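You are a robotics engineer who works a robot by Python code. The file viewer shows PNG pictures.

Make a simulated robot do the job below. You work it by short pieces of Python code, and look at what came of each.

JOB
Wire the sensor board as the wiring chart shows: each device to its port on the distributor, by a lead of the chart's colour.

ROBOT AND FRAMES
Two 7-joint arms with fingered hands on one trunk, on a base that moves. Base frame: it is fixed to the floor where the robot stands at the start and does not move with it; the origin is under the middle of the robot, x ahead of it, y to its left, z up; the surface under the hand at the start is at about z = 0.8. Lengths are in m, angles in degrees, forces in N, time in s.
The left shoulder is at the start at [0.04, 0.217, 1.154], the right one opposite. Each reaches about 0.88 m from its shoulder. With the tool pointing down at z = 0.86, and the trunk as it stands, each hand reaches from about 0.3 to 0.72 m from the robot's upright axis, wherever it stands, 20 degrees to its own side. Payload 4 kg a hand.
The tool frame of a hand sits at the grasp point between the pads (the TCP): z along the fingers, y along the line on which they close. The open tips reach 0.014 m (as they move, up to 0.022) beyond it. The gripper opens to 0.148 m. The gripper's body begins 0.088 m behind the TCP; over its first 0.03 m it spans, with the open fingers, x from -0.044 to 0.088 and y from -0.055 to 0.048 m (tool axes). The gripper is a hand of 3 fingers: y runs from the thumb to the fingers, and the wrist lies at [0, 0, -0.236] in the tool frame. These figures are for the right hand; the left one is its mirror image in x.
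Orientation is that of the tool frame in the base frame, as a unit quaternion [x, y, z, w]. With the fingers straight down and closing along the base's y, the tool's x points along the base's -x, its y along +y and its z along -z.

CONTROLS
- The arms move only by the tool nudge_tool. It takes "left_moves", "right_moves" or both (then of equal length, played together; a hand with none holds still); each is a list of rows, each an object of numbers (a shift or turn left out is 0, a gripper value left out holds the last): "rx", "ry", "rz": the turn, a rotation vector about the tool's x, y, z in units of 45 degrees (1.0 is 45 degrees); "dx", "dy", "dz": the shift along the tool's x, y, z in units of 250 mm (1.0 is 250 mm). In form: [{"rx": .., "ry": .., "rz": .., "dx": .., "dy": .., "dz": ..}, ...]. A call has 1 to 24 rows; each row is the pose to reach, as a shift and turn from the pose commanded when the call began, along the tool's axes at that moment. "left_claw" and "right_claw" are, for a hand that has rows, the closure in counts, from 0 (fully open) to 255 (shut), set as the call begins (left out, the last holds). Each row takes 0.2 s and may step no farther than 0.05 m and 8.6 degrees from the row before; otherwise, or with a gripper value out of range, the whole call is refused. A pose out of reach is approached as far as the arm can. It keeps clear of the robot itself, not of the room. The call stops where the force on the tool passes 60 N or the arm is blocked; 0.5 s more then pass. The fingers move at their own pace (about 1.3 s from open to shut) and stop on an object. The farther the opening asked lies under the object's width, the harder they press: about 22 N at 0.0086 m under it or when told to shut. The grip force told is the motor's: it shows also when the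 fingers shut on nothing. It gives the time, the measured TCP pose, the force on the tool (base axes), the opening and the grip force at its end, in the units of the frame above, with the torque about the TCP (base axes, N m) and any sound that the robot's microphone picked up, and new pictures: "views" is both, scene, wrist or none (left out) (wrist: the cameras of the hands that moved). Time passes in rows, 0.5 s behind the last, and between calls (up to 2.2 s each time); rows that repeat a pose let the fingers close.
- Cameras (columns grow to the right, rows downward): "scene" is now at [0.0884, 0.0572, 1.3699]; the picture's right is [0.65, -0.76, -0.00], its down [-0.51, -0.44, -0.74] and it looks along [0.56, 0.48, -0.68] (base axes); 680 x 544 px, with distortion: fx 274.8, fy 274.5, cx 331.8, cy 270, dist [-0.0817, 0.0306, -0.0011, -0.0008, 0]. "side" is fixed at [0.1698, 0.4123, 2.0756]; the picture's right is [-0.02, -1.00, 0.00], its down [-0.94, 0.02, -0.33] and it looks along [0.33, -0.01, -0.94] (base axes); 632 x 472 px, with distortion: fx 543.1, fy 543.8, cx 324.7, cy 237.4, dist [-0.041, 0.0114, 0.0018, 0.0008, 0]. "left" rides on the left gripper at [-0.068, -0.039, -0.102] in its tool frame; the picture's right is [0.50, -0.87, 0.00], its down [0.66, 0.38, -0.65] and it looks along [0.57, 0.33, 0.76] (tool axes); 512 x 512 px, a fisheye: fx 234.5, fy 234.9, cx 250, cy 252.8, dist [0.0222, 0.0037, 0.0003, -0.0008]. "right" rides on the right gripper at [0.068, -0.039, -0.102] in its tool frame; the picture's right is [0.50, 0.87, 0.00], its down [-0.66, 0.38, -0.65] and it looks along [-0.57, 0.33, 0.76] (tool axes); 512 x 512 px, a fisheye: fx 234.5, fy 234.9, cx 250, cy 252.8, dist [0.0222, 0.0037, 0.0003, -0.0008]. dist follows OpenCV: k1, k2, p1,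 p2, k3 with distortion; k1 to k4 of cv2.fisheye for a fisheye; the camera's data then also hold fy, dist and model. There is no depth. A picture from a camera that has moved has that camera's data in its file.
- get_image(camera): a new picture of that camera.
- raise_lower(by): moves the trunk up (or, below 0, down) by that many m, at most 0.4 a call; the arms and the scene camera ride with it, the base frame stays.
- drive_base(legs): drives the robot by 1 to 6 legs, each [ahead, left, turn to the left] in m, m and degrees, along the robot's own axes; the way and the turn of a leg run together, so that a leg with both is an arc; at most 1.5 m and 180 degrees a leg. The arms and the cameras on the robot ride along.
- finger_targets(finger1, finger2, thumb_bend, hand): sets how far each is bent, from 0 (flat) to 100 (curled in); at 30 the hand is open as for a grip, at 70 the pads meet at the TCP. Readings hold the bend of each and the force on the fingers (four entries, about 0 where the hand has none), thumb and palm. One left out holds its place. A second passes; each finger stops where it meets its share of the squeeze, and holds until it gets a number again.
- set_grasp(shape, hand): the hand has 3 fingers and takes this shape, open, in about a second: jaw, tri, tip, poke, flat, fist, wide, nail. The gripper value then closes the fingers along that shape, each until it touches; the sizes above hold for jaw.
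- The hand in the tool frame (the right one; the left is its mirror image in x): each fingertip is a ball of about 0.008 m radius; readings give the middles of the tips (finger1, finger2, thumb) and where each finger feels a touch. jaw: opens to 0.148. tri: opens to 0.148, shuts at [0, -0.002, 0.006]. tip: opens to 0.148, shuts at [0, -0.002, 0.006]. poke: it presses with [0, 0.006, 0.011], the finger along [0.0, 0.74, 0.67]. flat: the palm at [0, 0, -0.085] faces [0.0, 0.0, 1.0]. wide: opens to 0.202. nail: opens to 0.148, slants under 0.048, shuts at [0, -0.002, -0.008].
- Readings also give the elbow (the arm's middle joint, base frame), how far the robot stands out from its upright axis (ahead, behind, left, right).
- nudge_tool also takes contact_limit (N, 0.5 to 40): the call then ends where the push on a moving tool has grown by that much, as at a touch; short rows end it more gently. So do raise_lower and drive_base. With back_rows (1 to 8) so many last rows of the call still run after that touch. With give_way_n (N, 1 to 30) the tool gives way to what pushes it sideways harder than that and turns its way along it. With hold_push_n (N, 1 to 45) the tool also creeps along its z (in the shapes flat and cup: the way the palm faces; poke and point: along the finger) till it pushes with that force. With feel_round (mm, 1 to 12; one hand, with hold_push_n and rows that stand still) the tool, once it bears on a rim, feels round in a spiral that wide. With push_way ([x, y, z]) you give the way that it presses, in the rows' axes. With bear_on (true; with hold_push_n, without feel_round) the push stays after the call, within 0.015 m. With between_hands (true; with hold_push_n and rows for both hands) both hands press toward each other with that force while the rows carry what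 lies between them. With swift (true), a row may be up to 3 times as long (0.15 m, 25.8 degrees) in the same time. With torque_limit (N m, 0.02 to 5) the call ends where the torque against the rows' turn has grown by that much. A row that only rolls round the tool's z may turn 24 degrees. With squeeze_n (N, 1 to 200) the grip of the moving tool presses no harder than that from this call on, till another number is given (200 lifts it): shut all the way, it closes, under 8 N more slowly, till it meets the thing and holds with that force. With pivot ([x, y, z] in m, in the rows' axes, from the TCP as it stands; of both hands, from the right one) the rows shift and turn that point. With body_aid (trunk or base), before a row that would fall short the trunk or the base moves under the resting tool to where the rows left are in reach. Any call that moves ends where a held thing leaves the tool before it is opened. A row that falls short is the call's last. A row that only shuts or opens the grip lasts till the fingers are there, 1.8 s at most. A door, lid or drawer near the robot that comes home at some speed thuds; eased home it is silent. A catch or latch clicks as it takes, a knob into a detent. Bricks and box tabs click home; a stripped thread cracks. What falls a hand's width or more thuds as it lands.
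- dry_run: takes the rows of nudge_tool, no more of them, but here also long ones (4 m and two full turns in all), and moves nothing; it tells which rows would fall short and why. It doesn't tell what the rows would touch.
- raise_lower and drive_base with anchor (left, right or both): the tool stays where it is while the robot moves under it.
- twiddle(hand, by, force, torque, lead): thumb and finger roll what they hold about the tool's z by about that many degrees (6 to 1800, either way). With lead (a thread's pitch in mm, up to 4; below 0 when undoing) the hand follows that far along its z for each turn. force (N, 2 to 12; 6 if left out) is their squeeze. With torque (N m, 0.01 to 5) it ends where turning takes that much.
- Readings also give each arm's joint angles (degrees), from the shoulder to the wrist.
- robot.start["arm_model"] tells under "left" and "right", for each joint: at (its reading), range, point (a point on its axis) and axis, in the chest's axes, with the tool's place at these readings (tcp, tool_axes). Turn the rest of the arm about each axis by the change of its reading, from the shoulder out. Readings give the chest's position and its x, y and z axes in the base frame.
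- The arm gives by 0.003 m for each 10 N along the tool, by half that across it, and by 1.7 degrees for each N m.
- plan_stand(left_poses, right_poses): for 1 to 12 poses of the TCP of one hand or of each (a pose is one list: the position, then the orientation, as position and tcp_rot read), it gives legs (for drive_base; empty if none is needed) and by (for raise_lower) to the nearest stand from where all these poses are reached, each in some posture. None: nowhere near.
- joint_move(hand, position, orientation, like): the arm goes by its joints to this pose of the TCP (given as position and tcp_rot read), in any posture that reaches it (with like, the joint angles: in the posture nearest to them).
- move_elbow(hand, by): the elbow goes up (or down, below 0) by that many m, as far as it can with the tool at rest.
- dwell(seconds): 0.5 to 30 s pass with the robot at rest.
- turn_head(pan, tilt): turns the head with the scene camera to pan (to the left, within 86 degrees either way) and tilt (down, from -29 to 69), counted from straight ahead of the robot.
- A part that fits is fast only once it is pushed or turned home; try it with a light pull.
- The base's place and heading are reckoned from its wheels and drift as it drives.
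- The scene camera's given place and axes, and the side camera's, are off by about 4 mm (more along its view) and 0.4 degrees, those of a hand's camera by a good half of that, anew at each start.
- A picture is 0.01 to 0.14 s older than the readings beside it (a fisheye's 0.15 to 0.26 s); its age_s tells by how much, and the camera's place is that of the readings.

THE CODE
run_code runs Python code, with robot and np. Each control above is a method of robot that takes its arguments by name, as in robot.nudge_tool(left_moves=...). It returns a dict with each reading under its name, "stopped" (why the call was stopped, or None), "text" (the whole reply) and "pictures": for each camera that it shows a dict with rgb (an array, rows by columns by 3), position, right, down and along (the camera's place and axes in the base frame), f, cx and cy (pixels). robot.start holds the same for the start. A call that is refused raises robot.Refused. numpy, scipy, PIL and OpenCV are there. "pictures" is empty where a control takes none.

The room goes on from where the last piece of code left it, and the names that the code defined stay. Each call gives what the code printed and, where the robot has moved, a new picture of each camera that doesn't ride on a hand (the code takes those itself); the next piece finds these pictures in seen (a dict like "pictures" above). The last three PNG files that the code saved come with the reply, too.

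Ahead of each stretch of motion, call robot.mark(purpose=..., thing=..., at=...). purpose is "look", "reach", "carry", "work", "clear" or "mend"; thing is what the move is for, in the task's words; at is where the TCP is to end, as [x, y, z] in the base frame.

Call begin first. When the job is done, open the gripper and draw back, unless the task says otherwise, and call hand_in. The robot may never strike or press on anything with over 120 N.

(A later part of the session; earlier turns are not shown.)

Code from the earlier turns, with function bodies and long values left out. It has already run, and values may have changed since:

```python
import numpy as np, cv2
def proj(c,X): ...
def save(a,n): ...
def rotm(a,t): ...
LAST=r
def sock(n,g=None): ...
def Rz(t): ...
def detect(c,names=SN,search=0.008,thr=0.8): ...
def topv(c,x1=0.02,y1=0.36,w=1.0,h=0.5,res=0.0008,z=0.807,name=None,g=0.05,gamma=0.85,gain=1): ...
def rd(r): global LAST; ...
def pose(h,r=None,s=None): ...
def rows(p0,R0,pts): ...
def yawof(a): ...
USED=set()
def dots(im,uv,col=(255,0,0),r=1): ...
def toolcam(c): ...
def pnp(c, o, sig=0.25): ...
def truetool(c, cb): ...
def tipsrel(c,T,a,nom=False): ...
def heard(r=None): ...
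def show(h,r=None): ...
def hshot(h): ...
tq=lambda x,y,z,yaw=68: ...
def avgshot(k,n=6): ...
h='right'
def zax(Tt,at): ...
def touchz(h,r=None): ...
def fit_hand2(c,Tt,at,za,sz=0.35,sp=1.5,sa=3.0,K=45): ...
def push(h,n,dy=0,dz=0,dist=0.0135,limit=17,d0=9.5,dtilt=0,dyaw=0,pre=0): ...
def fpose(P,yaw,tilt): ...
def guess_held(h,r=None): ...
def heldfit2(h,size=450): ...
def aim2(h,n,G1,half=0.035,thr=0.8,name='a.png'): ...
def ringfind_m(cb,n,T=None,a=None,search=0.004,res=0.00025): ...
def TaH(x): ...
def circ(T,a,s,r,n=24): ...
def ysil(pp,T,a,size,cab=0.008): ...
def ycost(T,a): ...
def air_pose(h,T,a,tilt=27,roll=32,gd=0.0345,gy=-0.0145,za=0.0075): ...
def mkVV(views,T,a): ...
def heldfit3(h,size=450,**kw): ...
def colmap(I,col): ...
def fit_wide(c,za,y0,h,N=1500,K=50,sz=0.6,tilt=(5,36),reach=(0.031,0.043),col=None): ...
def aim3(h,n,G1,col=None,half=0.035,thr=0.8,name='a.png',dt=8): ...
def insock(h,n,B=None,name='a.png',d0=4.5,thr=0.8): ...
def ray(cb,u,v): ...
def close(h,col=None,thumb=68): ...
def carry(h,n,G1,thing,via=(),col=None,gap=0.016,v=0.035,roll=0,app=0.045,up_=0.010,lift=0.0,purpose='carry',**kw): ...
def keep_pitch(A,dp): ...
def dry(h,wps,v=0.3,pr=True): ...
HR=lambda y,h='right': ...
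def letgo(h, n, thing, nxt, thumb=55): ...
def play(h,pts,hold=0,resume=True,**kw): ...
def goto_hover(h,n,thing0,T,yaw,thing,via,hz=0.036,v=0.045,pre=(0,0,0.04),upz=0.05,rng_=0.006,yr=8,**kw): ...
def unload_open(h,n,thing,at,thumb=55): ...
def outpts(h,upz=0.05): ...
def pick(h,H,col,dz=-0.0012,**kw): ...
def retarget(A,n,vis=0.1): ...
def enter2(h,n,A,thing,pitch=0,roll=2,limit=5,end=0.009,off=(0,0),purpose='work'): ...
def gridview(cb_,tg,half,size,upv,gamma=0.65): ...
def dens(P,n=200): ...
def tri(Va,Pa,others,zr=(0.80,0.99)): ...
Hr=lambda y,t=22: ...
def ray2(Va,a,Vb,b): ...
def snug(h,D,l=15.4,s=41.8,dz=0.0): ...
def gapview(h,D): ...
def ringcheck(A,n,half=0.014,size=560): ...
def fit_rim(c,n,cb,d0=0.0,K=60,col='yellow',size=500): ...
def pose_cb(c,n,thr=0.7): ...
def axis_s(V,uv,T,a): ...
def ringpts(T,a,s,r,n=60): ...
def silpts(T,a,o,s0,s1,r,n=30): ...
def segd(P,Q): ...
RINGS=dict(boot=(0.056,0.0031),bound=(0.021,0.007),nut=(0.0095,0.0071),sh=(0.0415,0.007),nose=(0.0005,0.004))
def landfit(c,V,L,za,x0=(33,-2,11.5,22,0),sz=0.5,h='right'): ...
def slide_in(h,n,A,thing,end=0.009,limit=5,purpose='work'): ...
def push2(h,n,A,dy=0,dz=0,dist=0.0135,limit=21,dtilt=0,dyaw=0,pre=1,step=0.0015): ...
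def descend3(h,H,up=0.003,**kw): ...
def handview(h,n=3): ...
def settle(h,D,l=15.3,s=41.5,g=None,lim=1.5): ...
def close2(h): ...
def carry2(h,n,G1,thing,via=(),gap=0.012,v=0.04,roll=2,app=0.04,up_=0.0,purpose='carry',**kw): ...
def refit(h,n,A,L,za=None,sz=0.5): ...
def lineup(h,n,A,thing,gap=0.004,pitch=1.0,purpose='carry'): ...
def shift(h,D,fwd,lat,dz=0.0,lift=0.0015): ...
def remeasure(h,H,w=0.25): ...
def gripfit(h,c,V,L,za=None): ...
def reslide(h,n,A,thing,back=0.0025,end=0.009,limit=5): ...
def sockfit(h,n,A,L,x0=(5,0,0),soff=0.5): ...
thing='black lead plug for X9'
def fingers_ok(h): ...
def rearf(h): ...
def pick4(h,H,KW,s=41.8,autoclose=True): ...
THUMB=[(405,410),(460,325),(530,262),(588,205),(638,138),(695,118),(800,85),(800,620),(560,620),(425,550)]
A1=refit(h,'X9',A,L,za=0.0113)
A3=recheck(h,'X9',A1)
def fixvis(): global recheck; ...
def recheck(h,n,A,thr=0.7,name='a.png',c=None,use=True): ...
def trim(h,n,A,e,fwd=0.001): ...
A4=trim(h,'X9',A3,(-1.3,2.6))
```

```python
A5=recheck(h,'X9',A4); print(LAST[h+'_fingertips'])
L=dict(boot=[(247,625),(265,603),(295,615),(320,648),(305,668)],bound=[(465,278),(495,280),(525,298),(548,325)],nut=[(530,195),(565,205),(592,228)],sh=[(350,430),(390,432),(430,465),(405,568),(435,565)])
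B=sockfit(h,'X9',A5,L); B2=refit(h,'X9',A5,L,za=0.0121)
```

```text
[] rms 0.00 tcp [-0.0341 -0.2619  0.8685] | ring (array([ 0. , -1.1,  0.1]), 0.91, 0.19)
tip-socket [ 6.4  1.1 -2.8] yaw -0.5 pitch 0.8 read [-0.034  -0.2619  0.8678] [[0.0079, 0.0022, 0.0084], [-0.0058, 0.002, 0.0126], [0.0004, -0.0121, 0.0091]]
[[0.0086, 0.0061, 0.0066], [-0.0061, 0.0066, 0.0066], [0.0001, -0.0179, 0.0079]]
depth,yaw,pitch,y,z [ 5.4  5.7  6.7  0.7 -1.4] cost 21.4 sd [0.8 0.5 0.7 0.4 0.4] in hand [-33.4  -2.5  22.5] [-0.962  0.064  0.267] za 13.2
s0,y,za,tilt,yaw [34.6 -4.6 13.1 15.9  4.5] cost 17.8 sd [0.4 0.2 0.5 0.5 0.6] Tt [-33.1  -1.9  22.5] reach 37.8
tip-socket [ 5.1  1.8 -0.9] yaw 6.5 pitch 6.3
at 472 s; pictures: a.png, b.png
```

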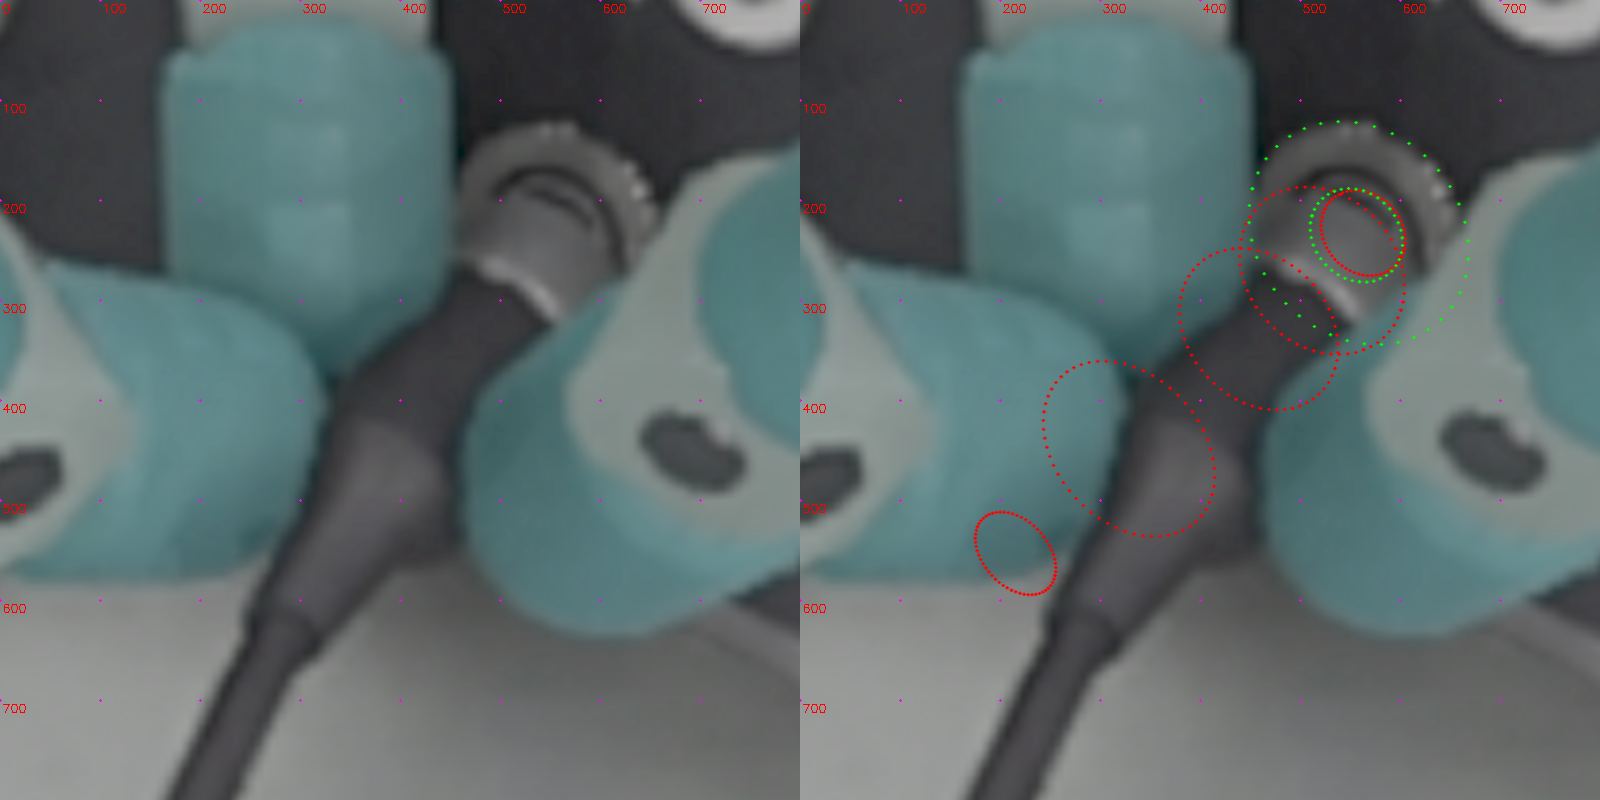

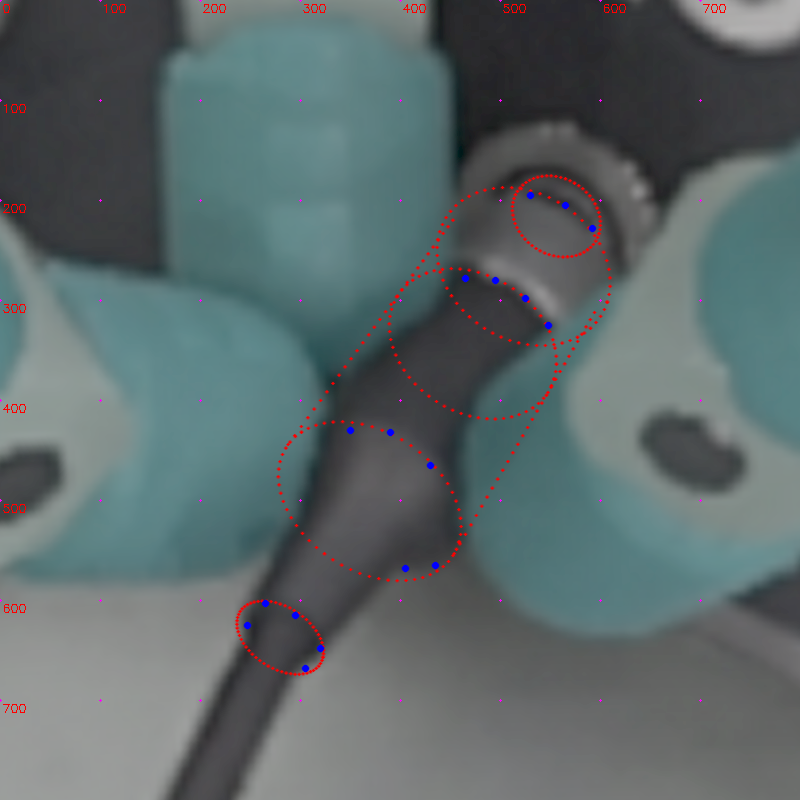

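```python
def straighten(h,n,A,dy,dz,dtilt=0,dyaw=0,fwd=0.002,N=3,limit=9):
    p0,R0=pose(h); cg=np.array([0,-0.004,0.009]); pts=[]
    for i in range(1,N+1):
        f=i/N; R=Rz(np.radians(dyaw*f))@rotm(np.array([0,-1.,0]),np.radians(dtilt*f))@R0; pts.append((p0+R0@cg-R@cg+np.array([fwd,dy,dz])*f,R))
    rd(robot.nudge_tool(**{h+'_moves':rows(p0,R0,pts)},contact_limit=limit)); show(h); sn=heard(); print(LAST['stopped'],LAST[h+'_fingertips'])
    S=recheck(h,n,A); S['snap']=sn; return S
A6=straighten(h,'X9',B2,0.003,0.003,dtilt=-1.5,dyaw=-1.5,fwd=0.0015)
```

```text
t 473.3 stop: - p [-0.0343 -0.259   0.8678] F [-4.6 -0.9 -0.3] q [81, 44, -80, 56, -127, 81, 80] | grip 21.2 [68.0, 68.0, 67.0] [12.5, 8.7, 0.1, 0.0, 21.6, 0.0] []
None [[0.0072, 0.0085, 0.0077], [-0.0066, 0.0079, 0.0071], [0.0001, -0.0144, 0.0061]]
[] rms 0.00 tcp [-0.0351 -0.2597  0.8695] | ring (array([ 0. , -0.5,  0.4]), 0.91, 0.19)
tip-socket [ 3.9  2.5 -1.4] yaw 5.1 pitch 4.6 read [-0.0343 -0.259   0.8678] [[0.0072, 0.0041, 0.0082], [-0.0066, 0.0034, 0.013], [0.0003, -0.0111, 0.0079]]
at 473 s; pictures: scene, side, a.png
```

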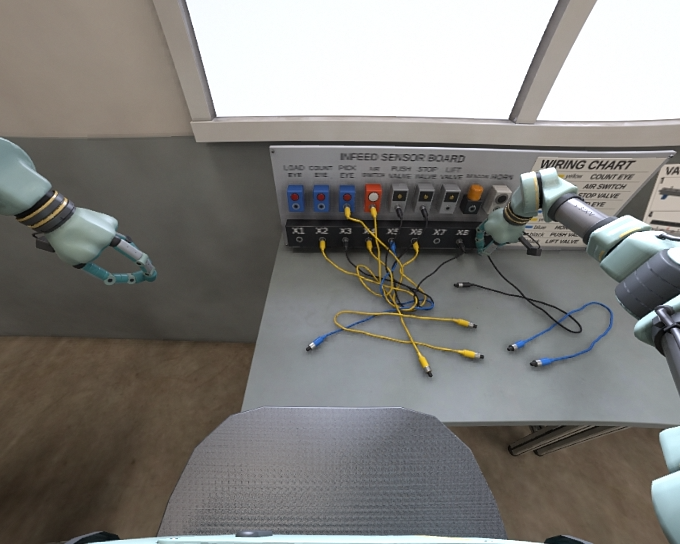

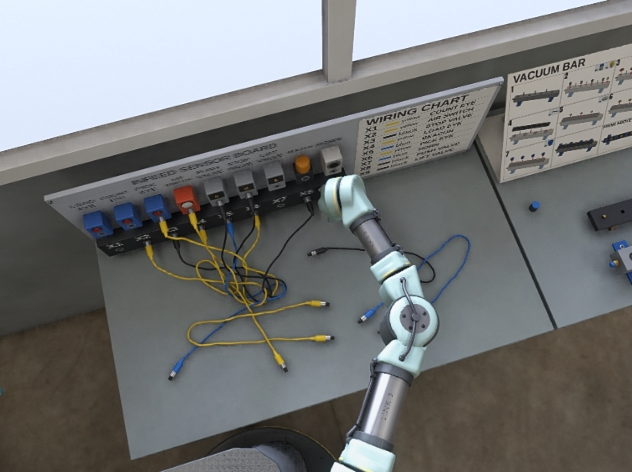

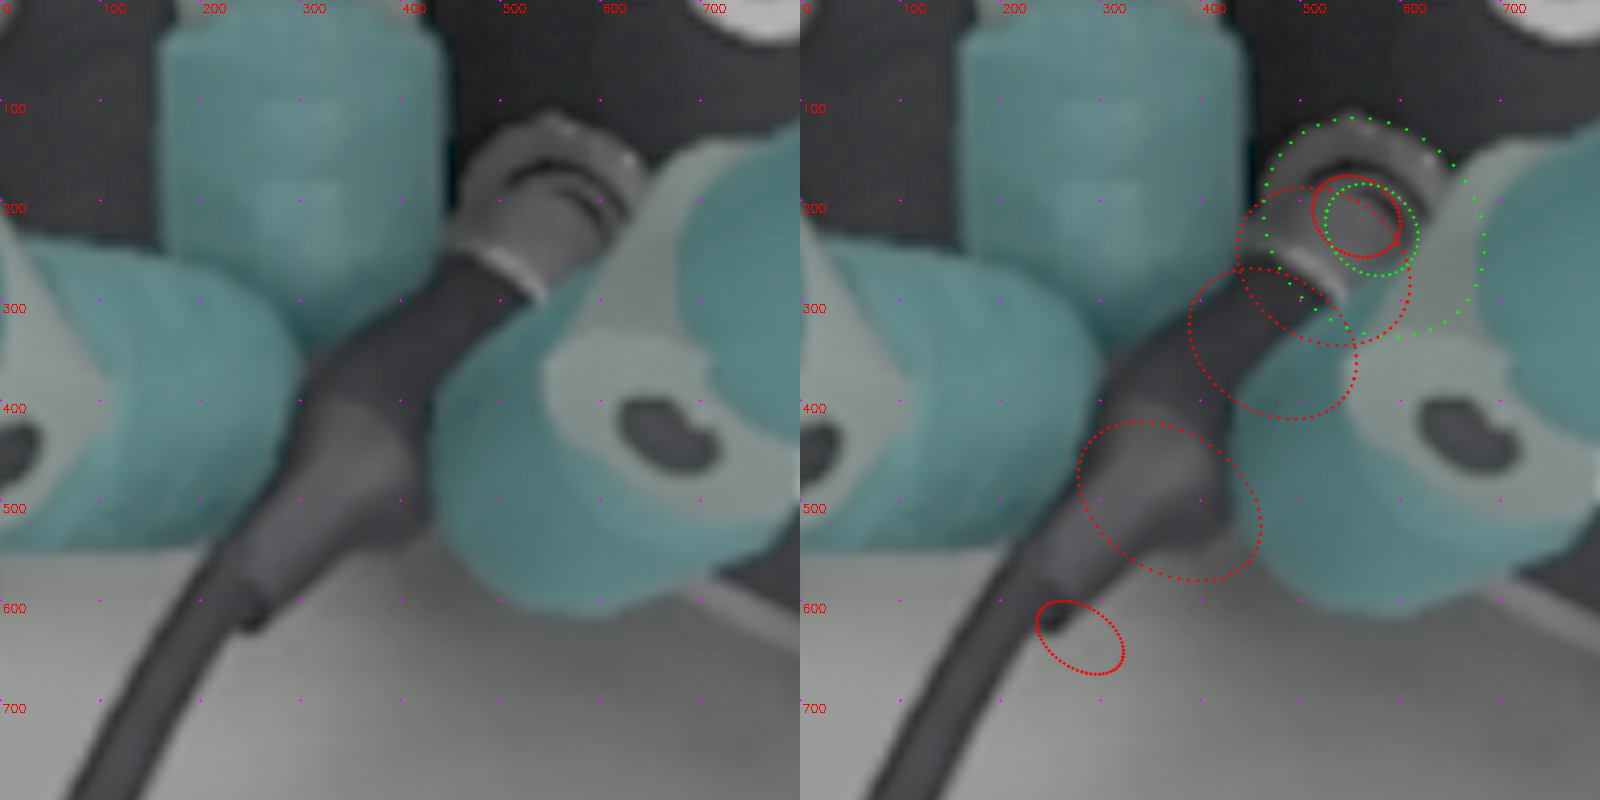

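```python
L=dict(boot=[(240,585),(262,605),(268,622),(250,635)],bound=[(450,255),(480,260),(510,278),(535,303)],nut=[(560,190),(585,203),(603,228)],sh=[(330,405),(365,403),(400,430),(360,548),(395,548),(422,528)])
B2=refit(h,'X9',A6,L,za=0.0118); B=sockfit(h,'X9',A6,L,soff=0.3)
```

```text
s0,y,za,tilt,yaw [35.1 -2.6 12.  15.5 -1.6] cost 12.9 sd [0.4 0.2 0.5 0.6 0.6] Tt [-33.8  -3.6  21.4] reach 38.4
tip-socket [ 4.1  0.9 -0.1] yaw -1.0 pitch 5.2
depth,yaw,pitch,y,z [ 3.4 -1.6  4.7  0.2 -0.1] cost 14.6 sd [0.6 0.4 0.7 0.3 0.3] in hand [-33.2  -4.4  21. ] [-0.96  -0.039  0.276] za 11.4
at 473 s; pictures: b.png
```

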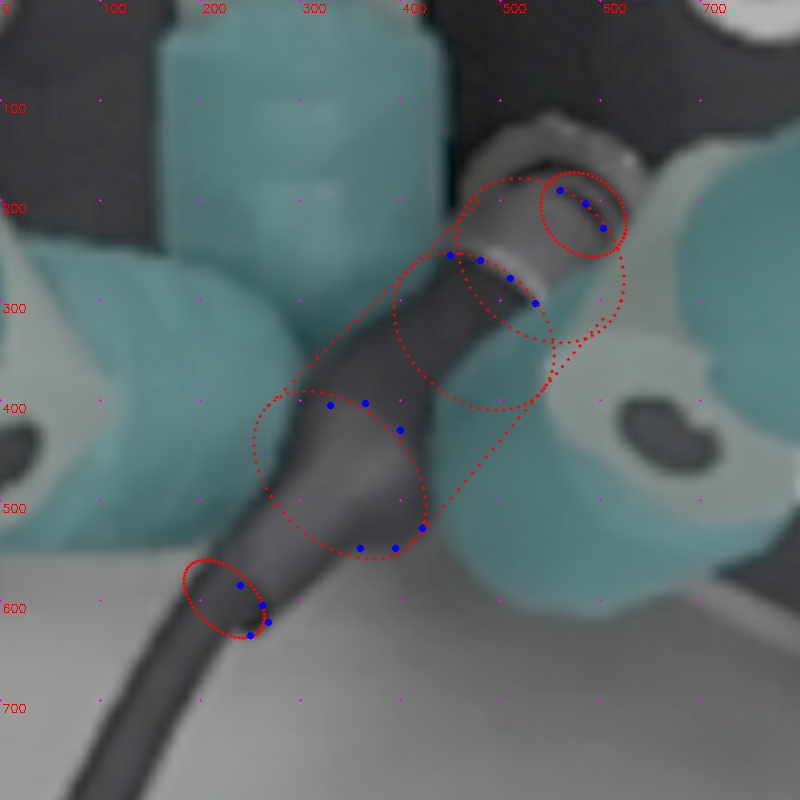

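```python
S=push2(h,'X9',B,dy=-0.0003,dz=0.003,dtilt=0.5,dist=0.0105,limit=14,pre=3); print(S['snap'])
```

```text
t 475.9 stop: - p [-0.0283 -0.2597  0.8731] F [-12.1  -0.5   0. ] q [81, 42, -80, 53, -127, 81, 78] | grip 21.2 [67.0, 69.0, 67.0] [11.0, 10.1, 0.0, 0.0, 21.2, 0.0] ['heard: snap']
None [[0.008, 0.0088, 0.0069], [-0.0066, 0.0079, 0.0071], [0.0001, -0.0144, 0.0061]]
[] rms 0.00 tcp [-0.0273 -0.2592  0.8725] | ring (array([ 0. ,  0.6, -2.4]), 0.16, 0.0)
  ring not used
tip-socket [11.2 -0.1  3.8] yaw -1.9 pitch 4.9 read [-0.0283 -0.2597  0.8731] [[0.01, 0.004, 0.0082], [-0.0084, 0.0037, 0.0153], [0.0011, -0.0099, 0.009]]
['heard: snap']
at 476 s; pictures: scene, side, a.png
```

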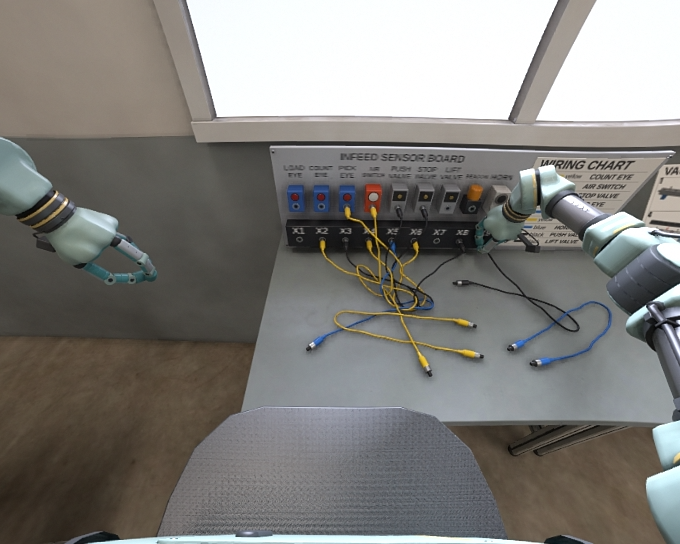

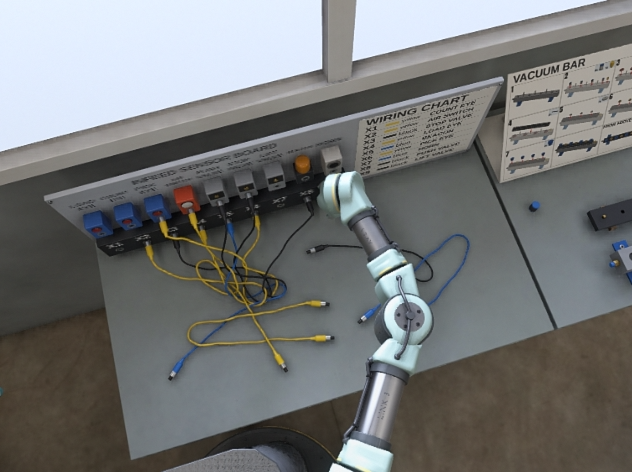

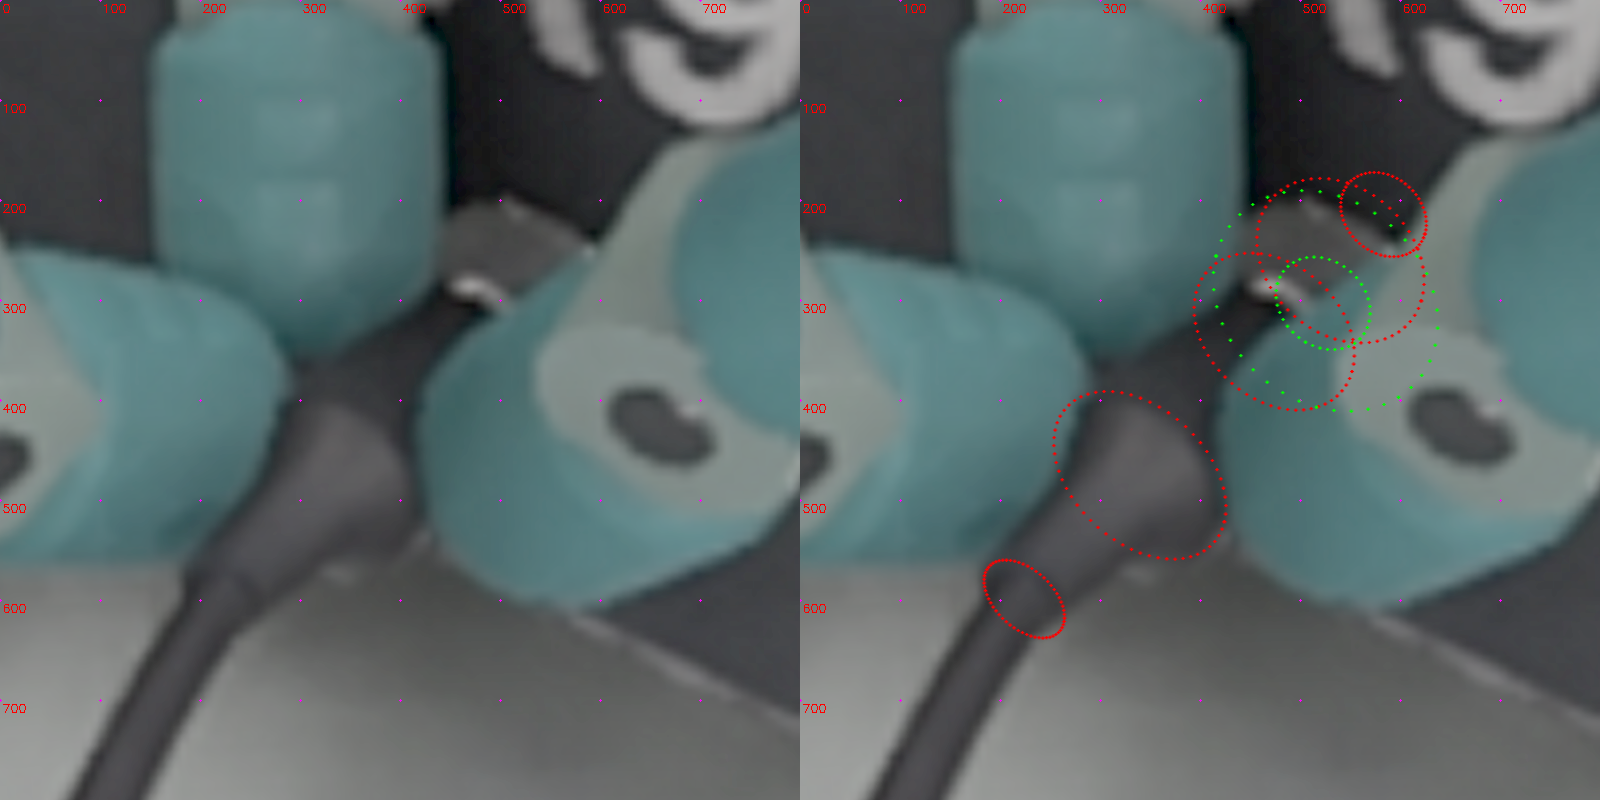

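```python
cs=avgshot('scene',8); cd=avgshot('side',8); ch=avgshot(h,4)
save(topv(cs,0.02,0.02,0.66,0.44,0.0006,g=0.05),'a.png')
save(topv(cd,0.02,0.02,0.66,0.44,0.0006,g=0.05),'b.png')
save(cv2.resize(ch['rgb'],(900,900)),'c.png')
```

```text
at 476 s; pictures: a.png, b.png, c.png
```

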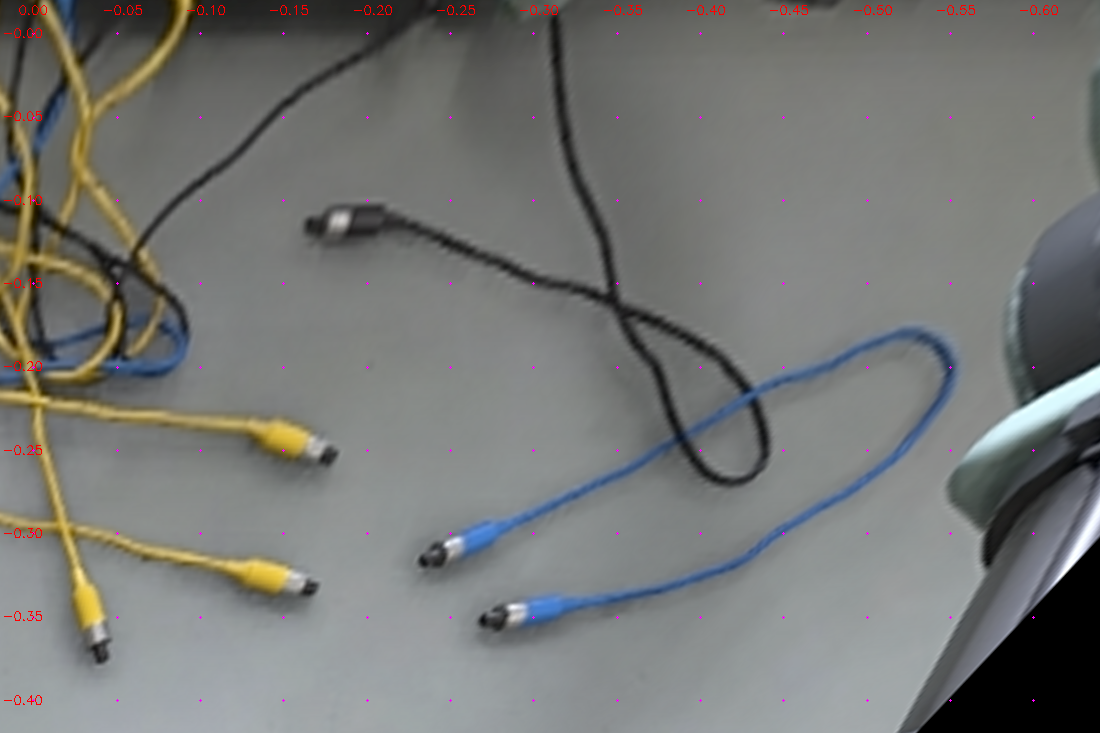

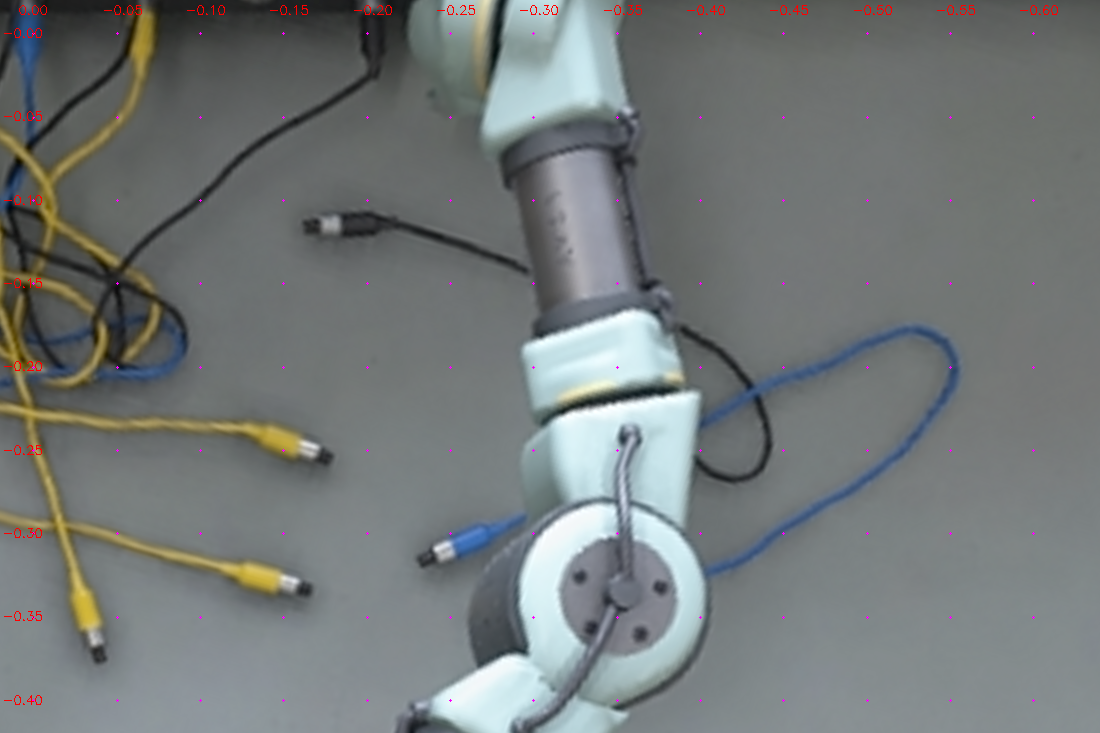

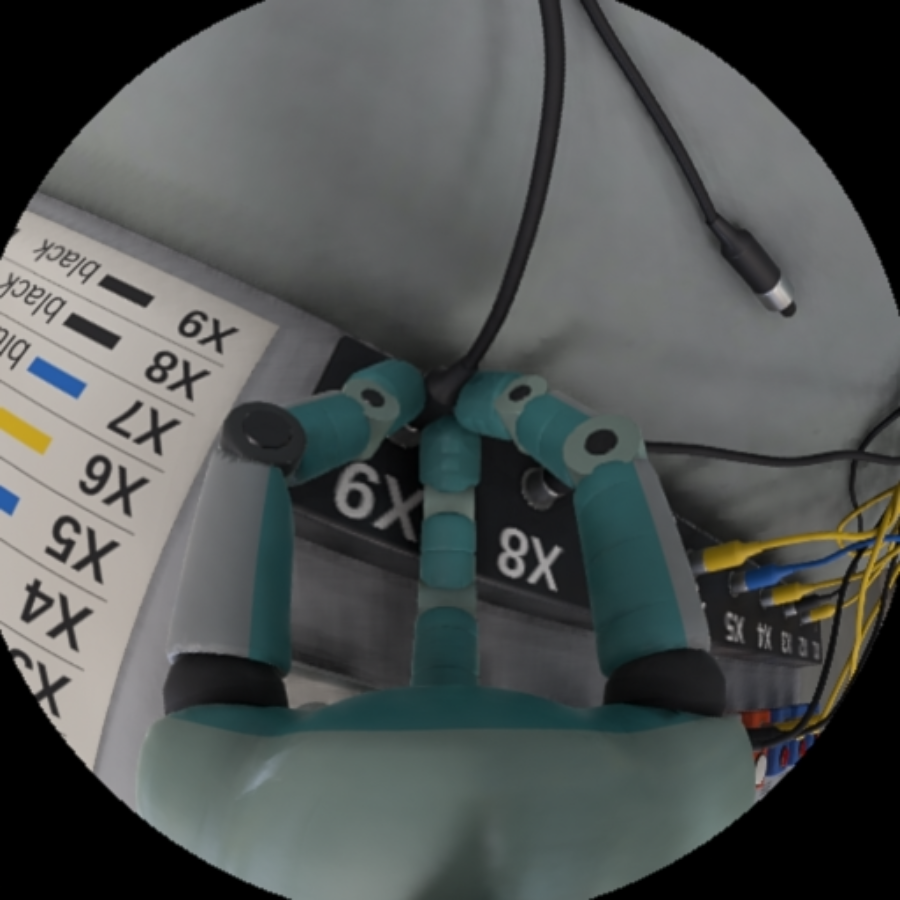

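```python
thing0=thing; thing='blue lead plug for X7'; KW=dict(psi=4,gd=0.035,gy=-0.014)
T=np.array([-0.315,-0.229,0.807])
H=goto_hover(h,'X9',thing0,T,110,thing,via=[((-0.15,-0.26,0.925),30)],pre=(0.015,0,0.035),upz=0.04,rng_=0.007,**KW); print(LAST[h+'_fingertips'],fingers_ok(h))
```

```text
t 476.4 stop: - p [-0.0279 -0.2588  0.8721] F [-1.6 -2.8 -0.6] q [81, 43, -80, 55, -128, 81, 80] | grip 20.3 [68.0, 68.0, 67.0] [10.0, 8.0, 0.0, 0.1, 22.2, 0.0] []
t 477.9 stop: - p [-0.0295 -0.256   0.8741] F [-0.4  0.6 -0.8] q [81, 43, -80, 56, -128, 81, 80] | grip 0.0 [70.0, 69.0, 55.0] [0.0, 0.0, 0.0, 0.0, 0.1, 0.1] []
t 482.7 stop: - p [-0.3135 -0.2672  0.8552] F [ 0.8 -0.3  0.3] q [76, 76, -85, 90, -100, 99, -35] | grip 0.1 [70.0, 69.0, 55.0] [0.0, 0.0, 0.0, 0.1, 0.0, 0.1] []
plug [-0.3194 -0.2291  0.807 ] yaw 113.2 pitch 0.0 s 2.80 []
[[0.0067, 0.004, 0.0062], [-0.0082, 0.0032, 0.0054], [0.0, -0.0364, 0.0052]] True
at 483 s; pictures: scene, side, a.png
```

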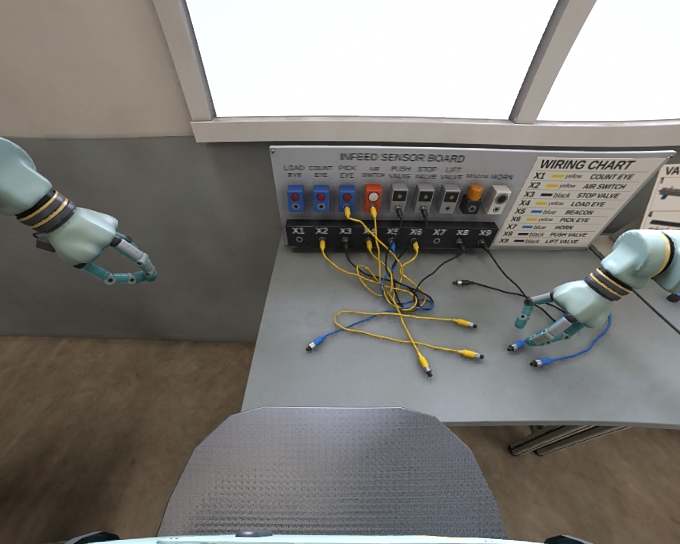

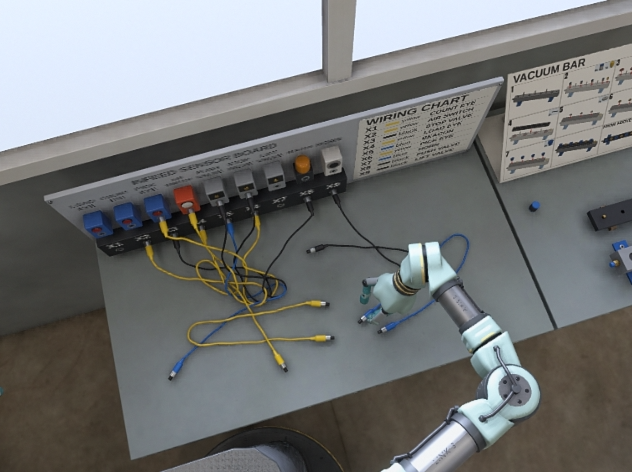

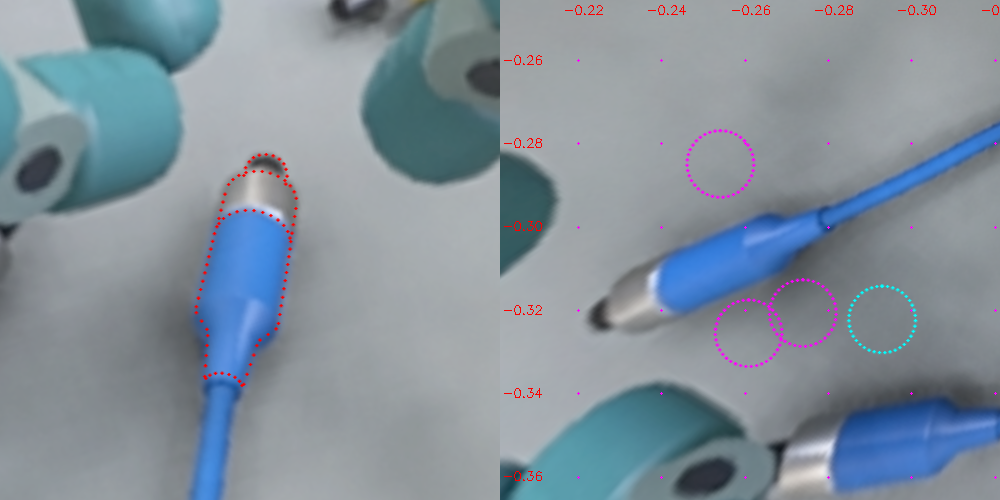

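```python
D,c,V=pick4(h,H,KW,s=41.3)
```

```text
t 484.0 stop: - p [-0.317  -0.2685  0.8182] F [-0.7 -0.2 -0.4] q [72, 74, -86, 88, -99, 95, -39] | grip 0.0 [70.0, 69.0, 55.0] [0.0, 0.0, 0.0, 0.1, 0.1, 0.0] []
plug [-0.3181 -0.2328  0.8073] yaw 113.4 s 2.60, axial vs before -3.9 tips s,l,u [[37.7, 19.0, 2.9], [23.9, 18.3, 9.1], [33.6, -21.7, 5.9]]
[[0.0067, 0.004, 0.0062], [-0.0082, 0.0032, 0.0054], [0.0, -0.0364, 0.0052]] None
shift [ 4.9 -2.1 -0. ] down to 4.7
t 485.6 stop: stopped in row 5 (right hand): the force on the tool changed by as much as  p [-0.3139 -0.2717  0.8167] F [-0.5 -0.3  2.2] q [72, 73, -86, 86, -99, 95, -40] | grip 2.0 [70.0, 69.0, 55.0] [3.3, 0.0, 0.0, 0.0, 0.0, 0.1] []
plug [-0.3205 -0.2275  0.8076] yaw 115.0 s 2.48, axial vs before 4.9 tips s,l,u [[44.9, 16.6, 1.8], [31.0, 15.5, 8.0], [42.0, -24.2, 4.8]]
[[0.0069, 0.004, 0.0056], [-0.0082, 0.0032, 0.0054], [0.0, -0.0364, 0.0052]] [[0.0064, 0.0001, 0.0129], None, None]
NOT CLOSED
at 486 s; pictures: scene, side, a.png, b.png
```

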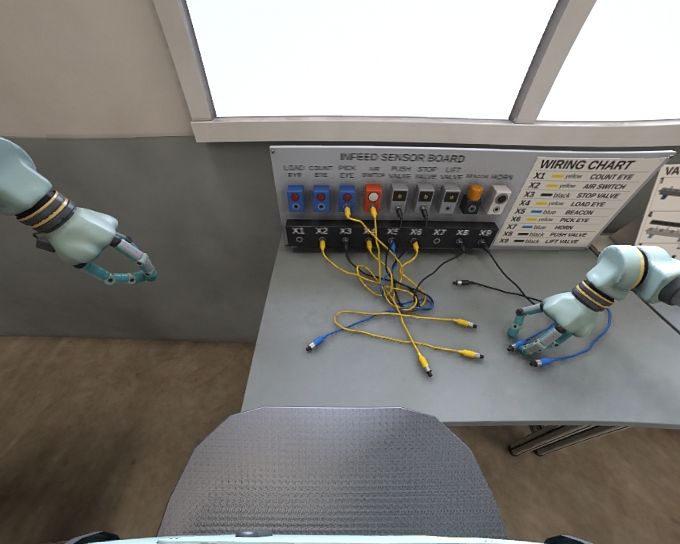

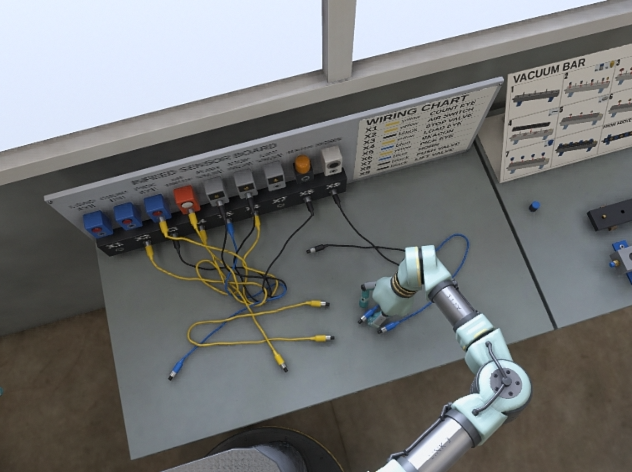

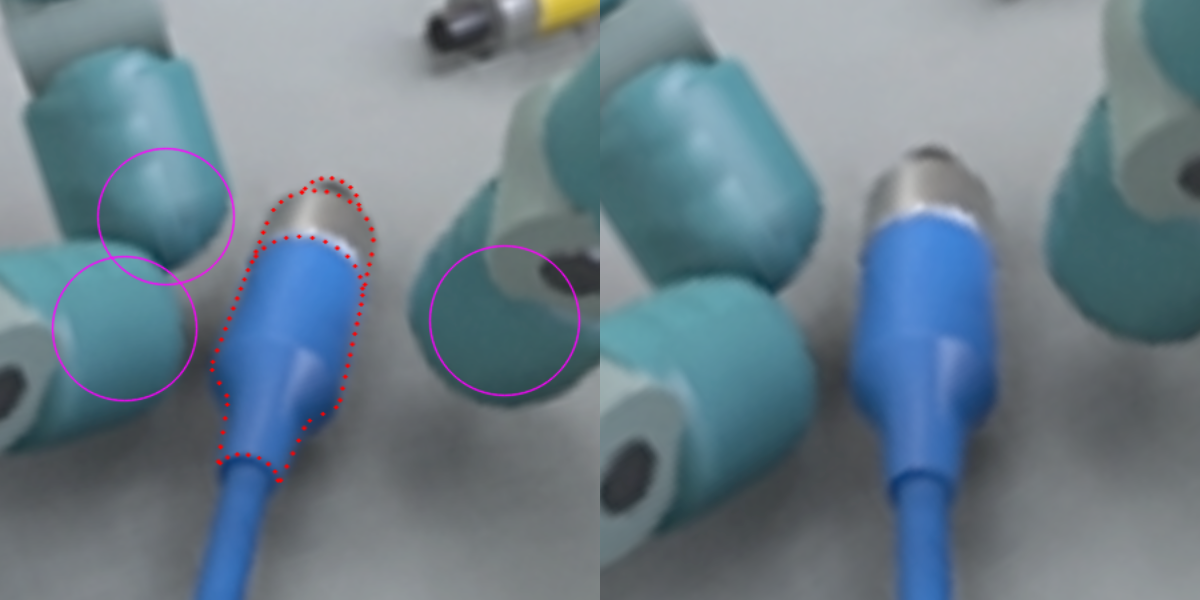

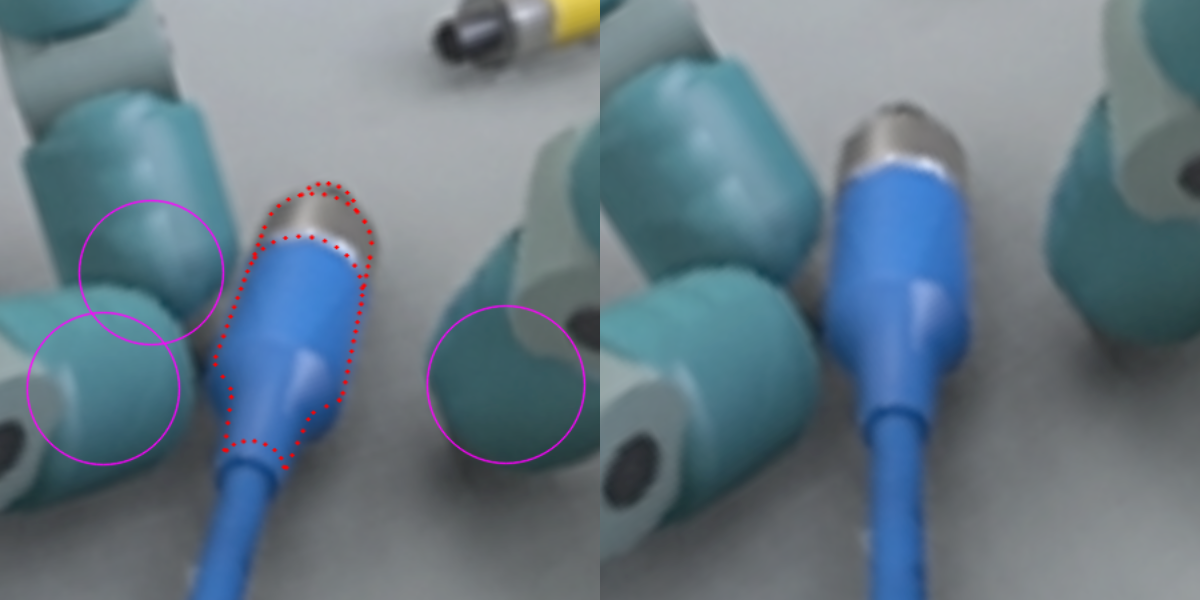

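```python
D=shift(h,D,2.5,0.7,0.6,lift=0.0012); t=tipsrel(D['c'],D['T'],D['a'],True)
if rearf(h)<1.8 and fingers_ok(h) and abs(t[0][1])<16.8 and 39<t[0][0]<44: c,V=close2(h)
else: print('NOT CLOSED')
```

```text
t 486.6 stop: - p [-0.3145 -0.2679  0.8179] F [0.3 0.1 0.2] q [72, 73, -86, 87, -99, 95, -39] | grip 0.0 [69.0, 70.0, 55.0] [0.1, 0.0, 0.0, 0.0, 0.0, 0.1] []
plug [-0.3183 -0.2299  0.807 ] yaw 114.0 s 2.54, axial vs before -3.1 tips s,l,u [[41.0, 15.5, 2.3], [27.1, 14.7, 8.5], [37.4, -25.2, 5.3]]
[[0.008, 0.0049, 0.0059], [-0.0068, 0.004, 0.0064], [0.0, -0.0364, 0.0052]] None
t 487.9 stop: - p [-0.3145 -0.2674  0.8184] F [0.4 0.3 1. ] q [72, 73, -86, 87, -99, 95, -39] | grip 22.0 [68.0, 68.0, 68.0] [13.2, 10.1, 0.0, 0.0, 21.1, 0.1] []
[[0.0067, 0.0102, 0.0067], [-0.0081, 0.0086, 0.0063], [0.0001, -0.014, 0.0082]] [[0.007, 0.0053, 0.0093], [-0.0067, 0.0046, 0.013], [-0.0001, -0.0105, 0.0093]] tz 0.0105
at 488 s; pictures: scene, side, b.png, a.png
```

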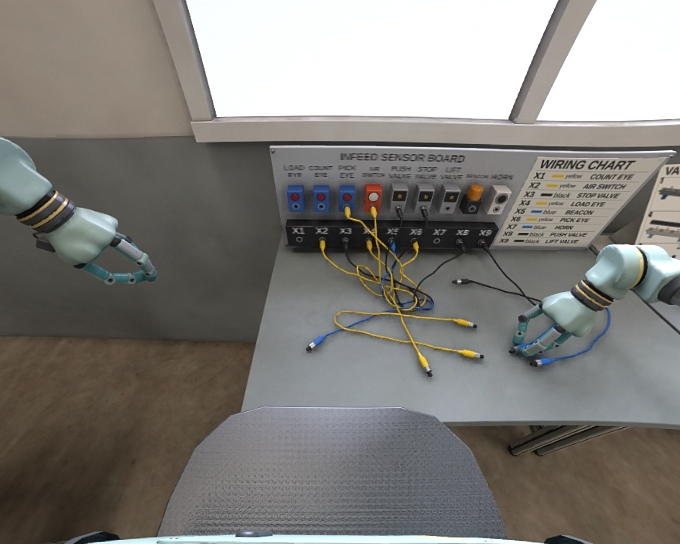

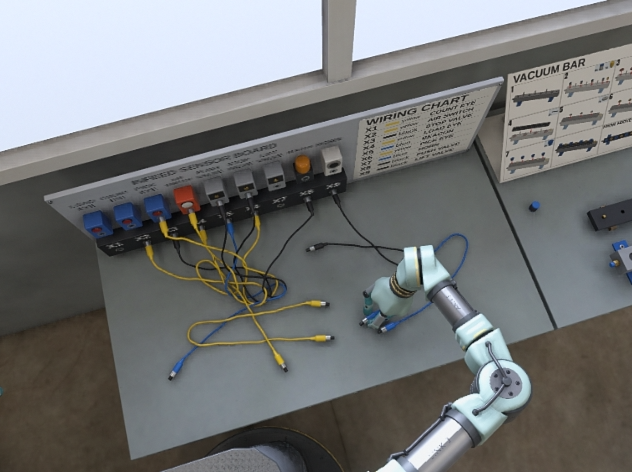

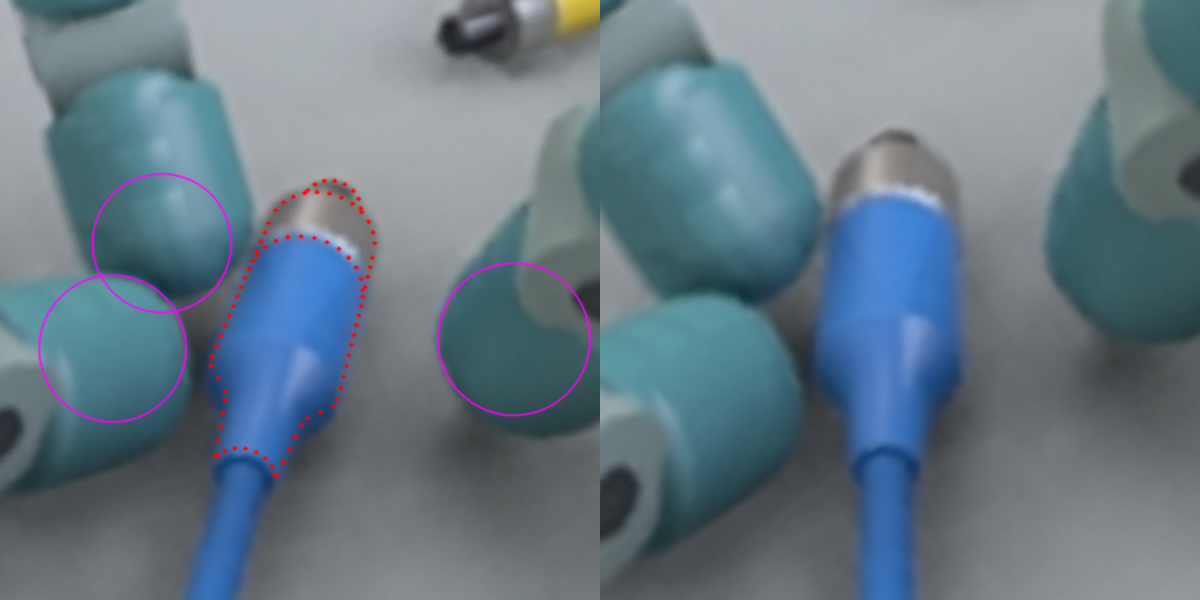

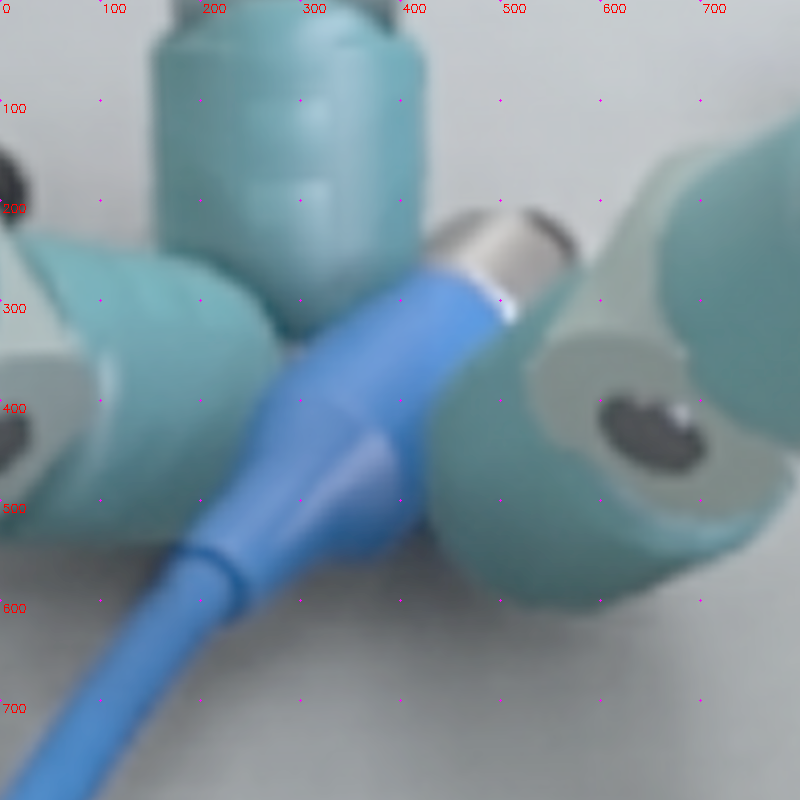

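```python
L=dict(boot=[(180,545),(205,543),(235,563),(250,598),(238,622)],bound=[(420,270),(450,272),(480,290),(505,322)],nut=[(470,212),(505,210),(540,226),(570,262)],nose=[(528,210),(557,224),(577,252)],sh=[(335,393),(378,420),(330,562),(360,562),(395,545)])
G1=gripfit(h,c,V,L,za=0.0120)
if abs(np.degrees(np.arcsin(G1['at'][2]))-24)<3:
    A=carry2(h,'X7',G1,thing,via=[((-0.28,-0.225,0.865),95),((-0.205,-0.09,0.89),60),((-0.175,0.005,0.90),35),((-0.135,-0.095,0.897),0)],blend=0.025,up_=0.012,app=0.035,v=0.04)
```

```text
s0,y,za,tilt,yaw [32.8 -1.7 11.8 23.3  0.3] cost 3.0 sd [0.4 0.2 0.5 0.4 0.4] Tt [-30.1  -1.6  24.7] reach 37.4
pitch 0.8
t 492.2 stop: - p [-0.0511 -0.1303  0.8709] F [-0.1  0.9  0.8] q [77, 40, -76, 77, -144, 90, 102] | grip 21.8 [68.0, 68.0, 68.0] [12.0, 10.4, 0.0, 0.1, 21.4, 0.0] []
[[0.0067, 0.0102, 0.0067], [-0.007, 0.0088, 0.0072], [-0.0007, -0.0139, 0.0071]] tz 0.0097 (was 0.0105)
['D8'] rms 0.02 tcp [-0.0512 -0.1299  0.8709] | ring (array([ 0. , -1. ,  0.7]), 0.9, 0.38)
tip-socket [-13.8   0.7  -1.7] yaw 0.0 pitch -0.1 read [-0.0511 -0.1303  0.8709] [[0.0076, 0.0054, 0.0081], [-0.007, 0.0049, 0.0129], [-0.0009, -0.0102, 0.0081]]
at 492 s; pictures: scene, side, b.png, a.png
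```

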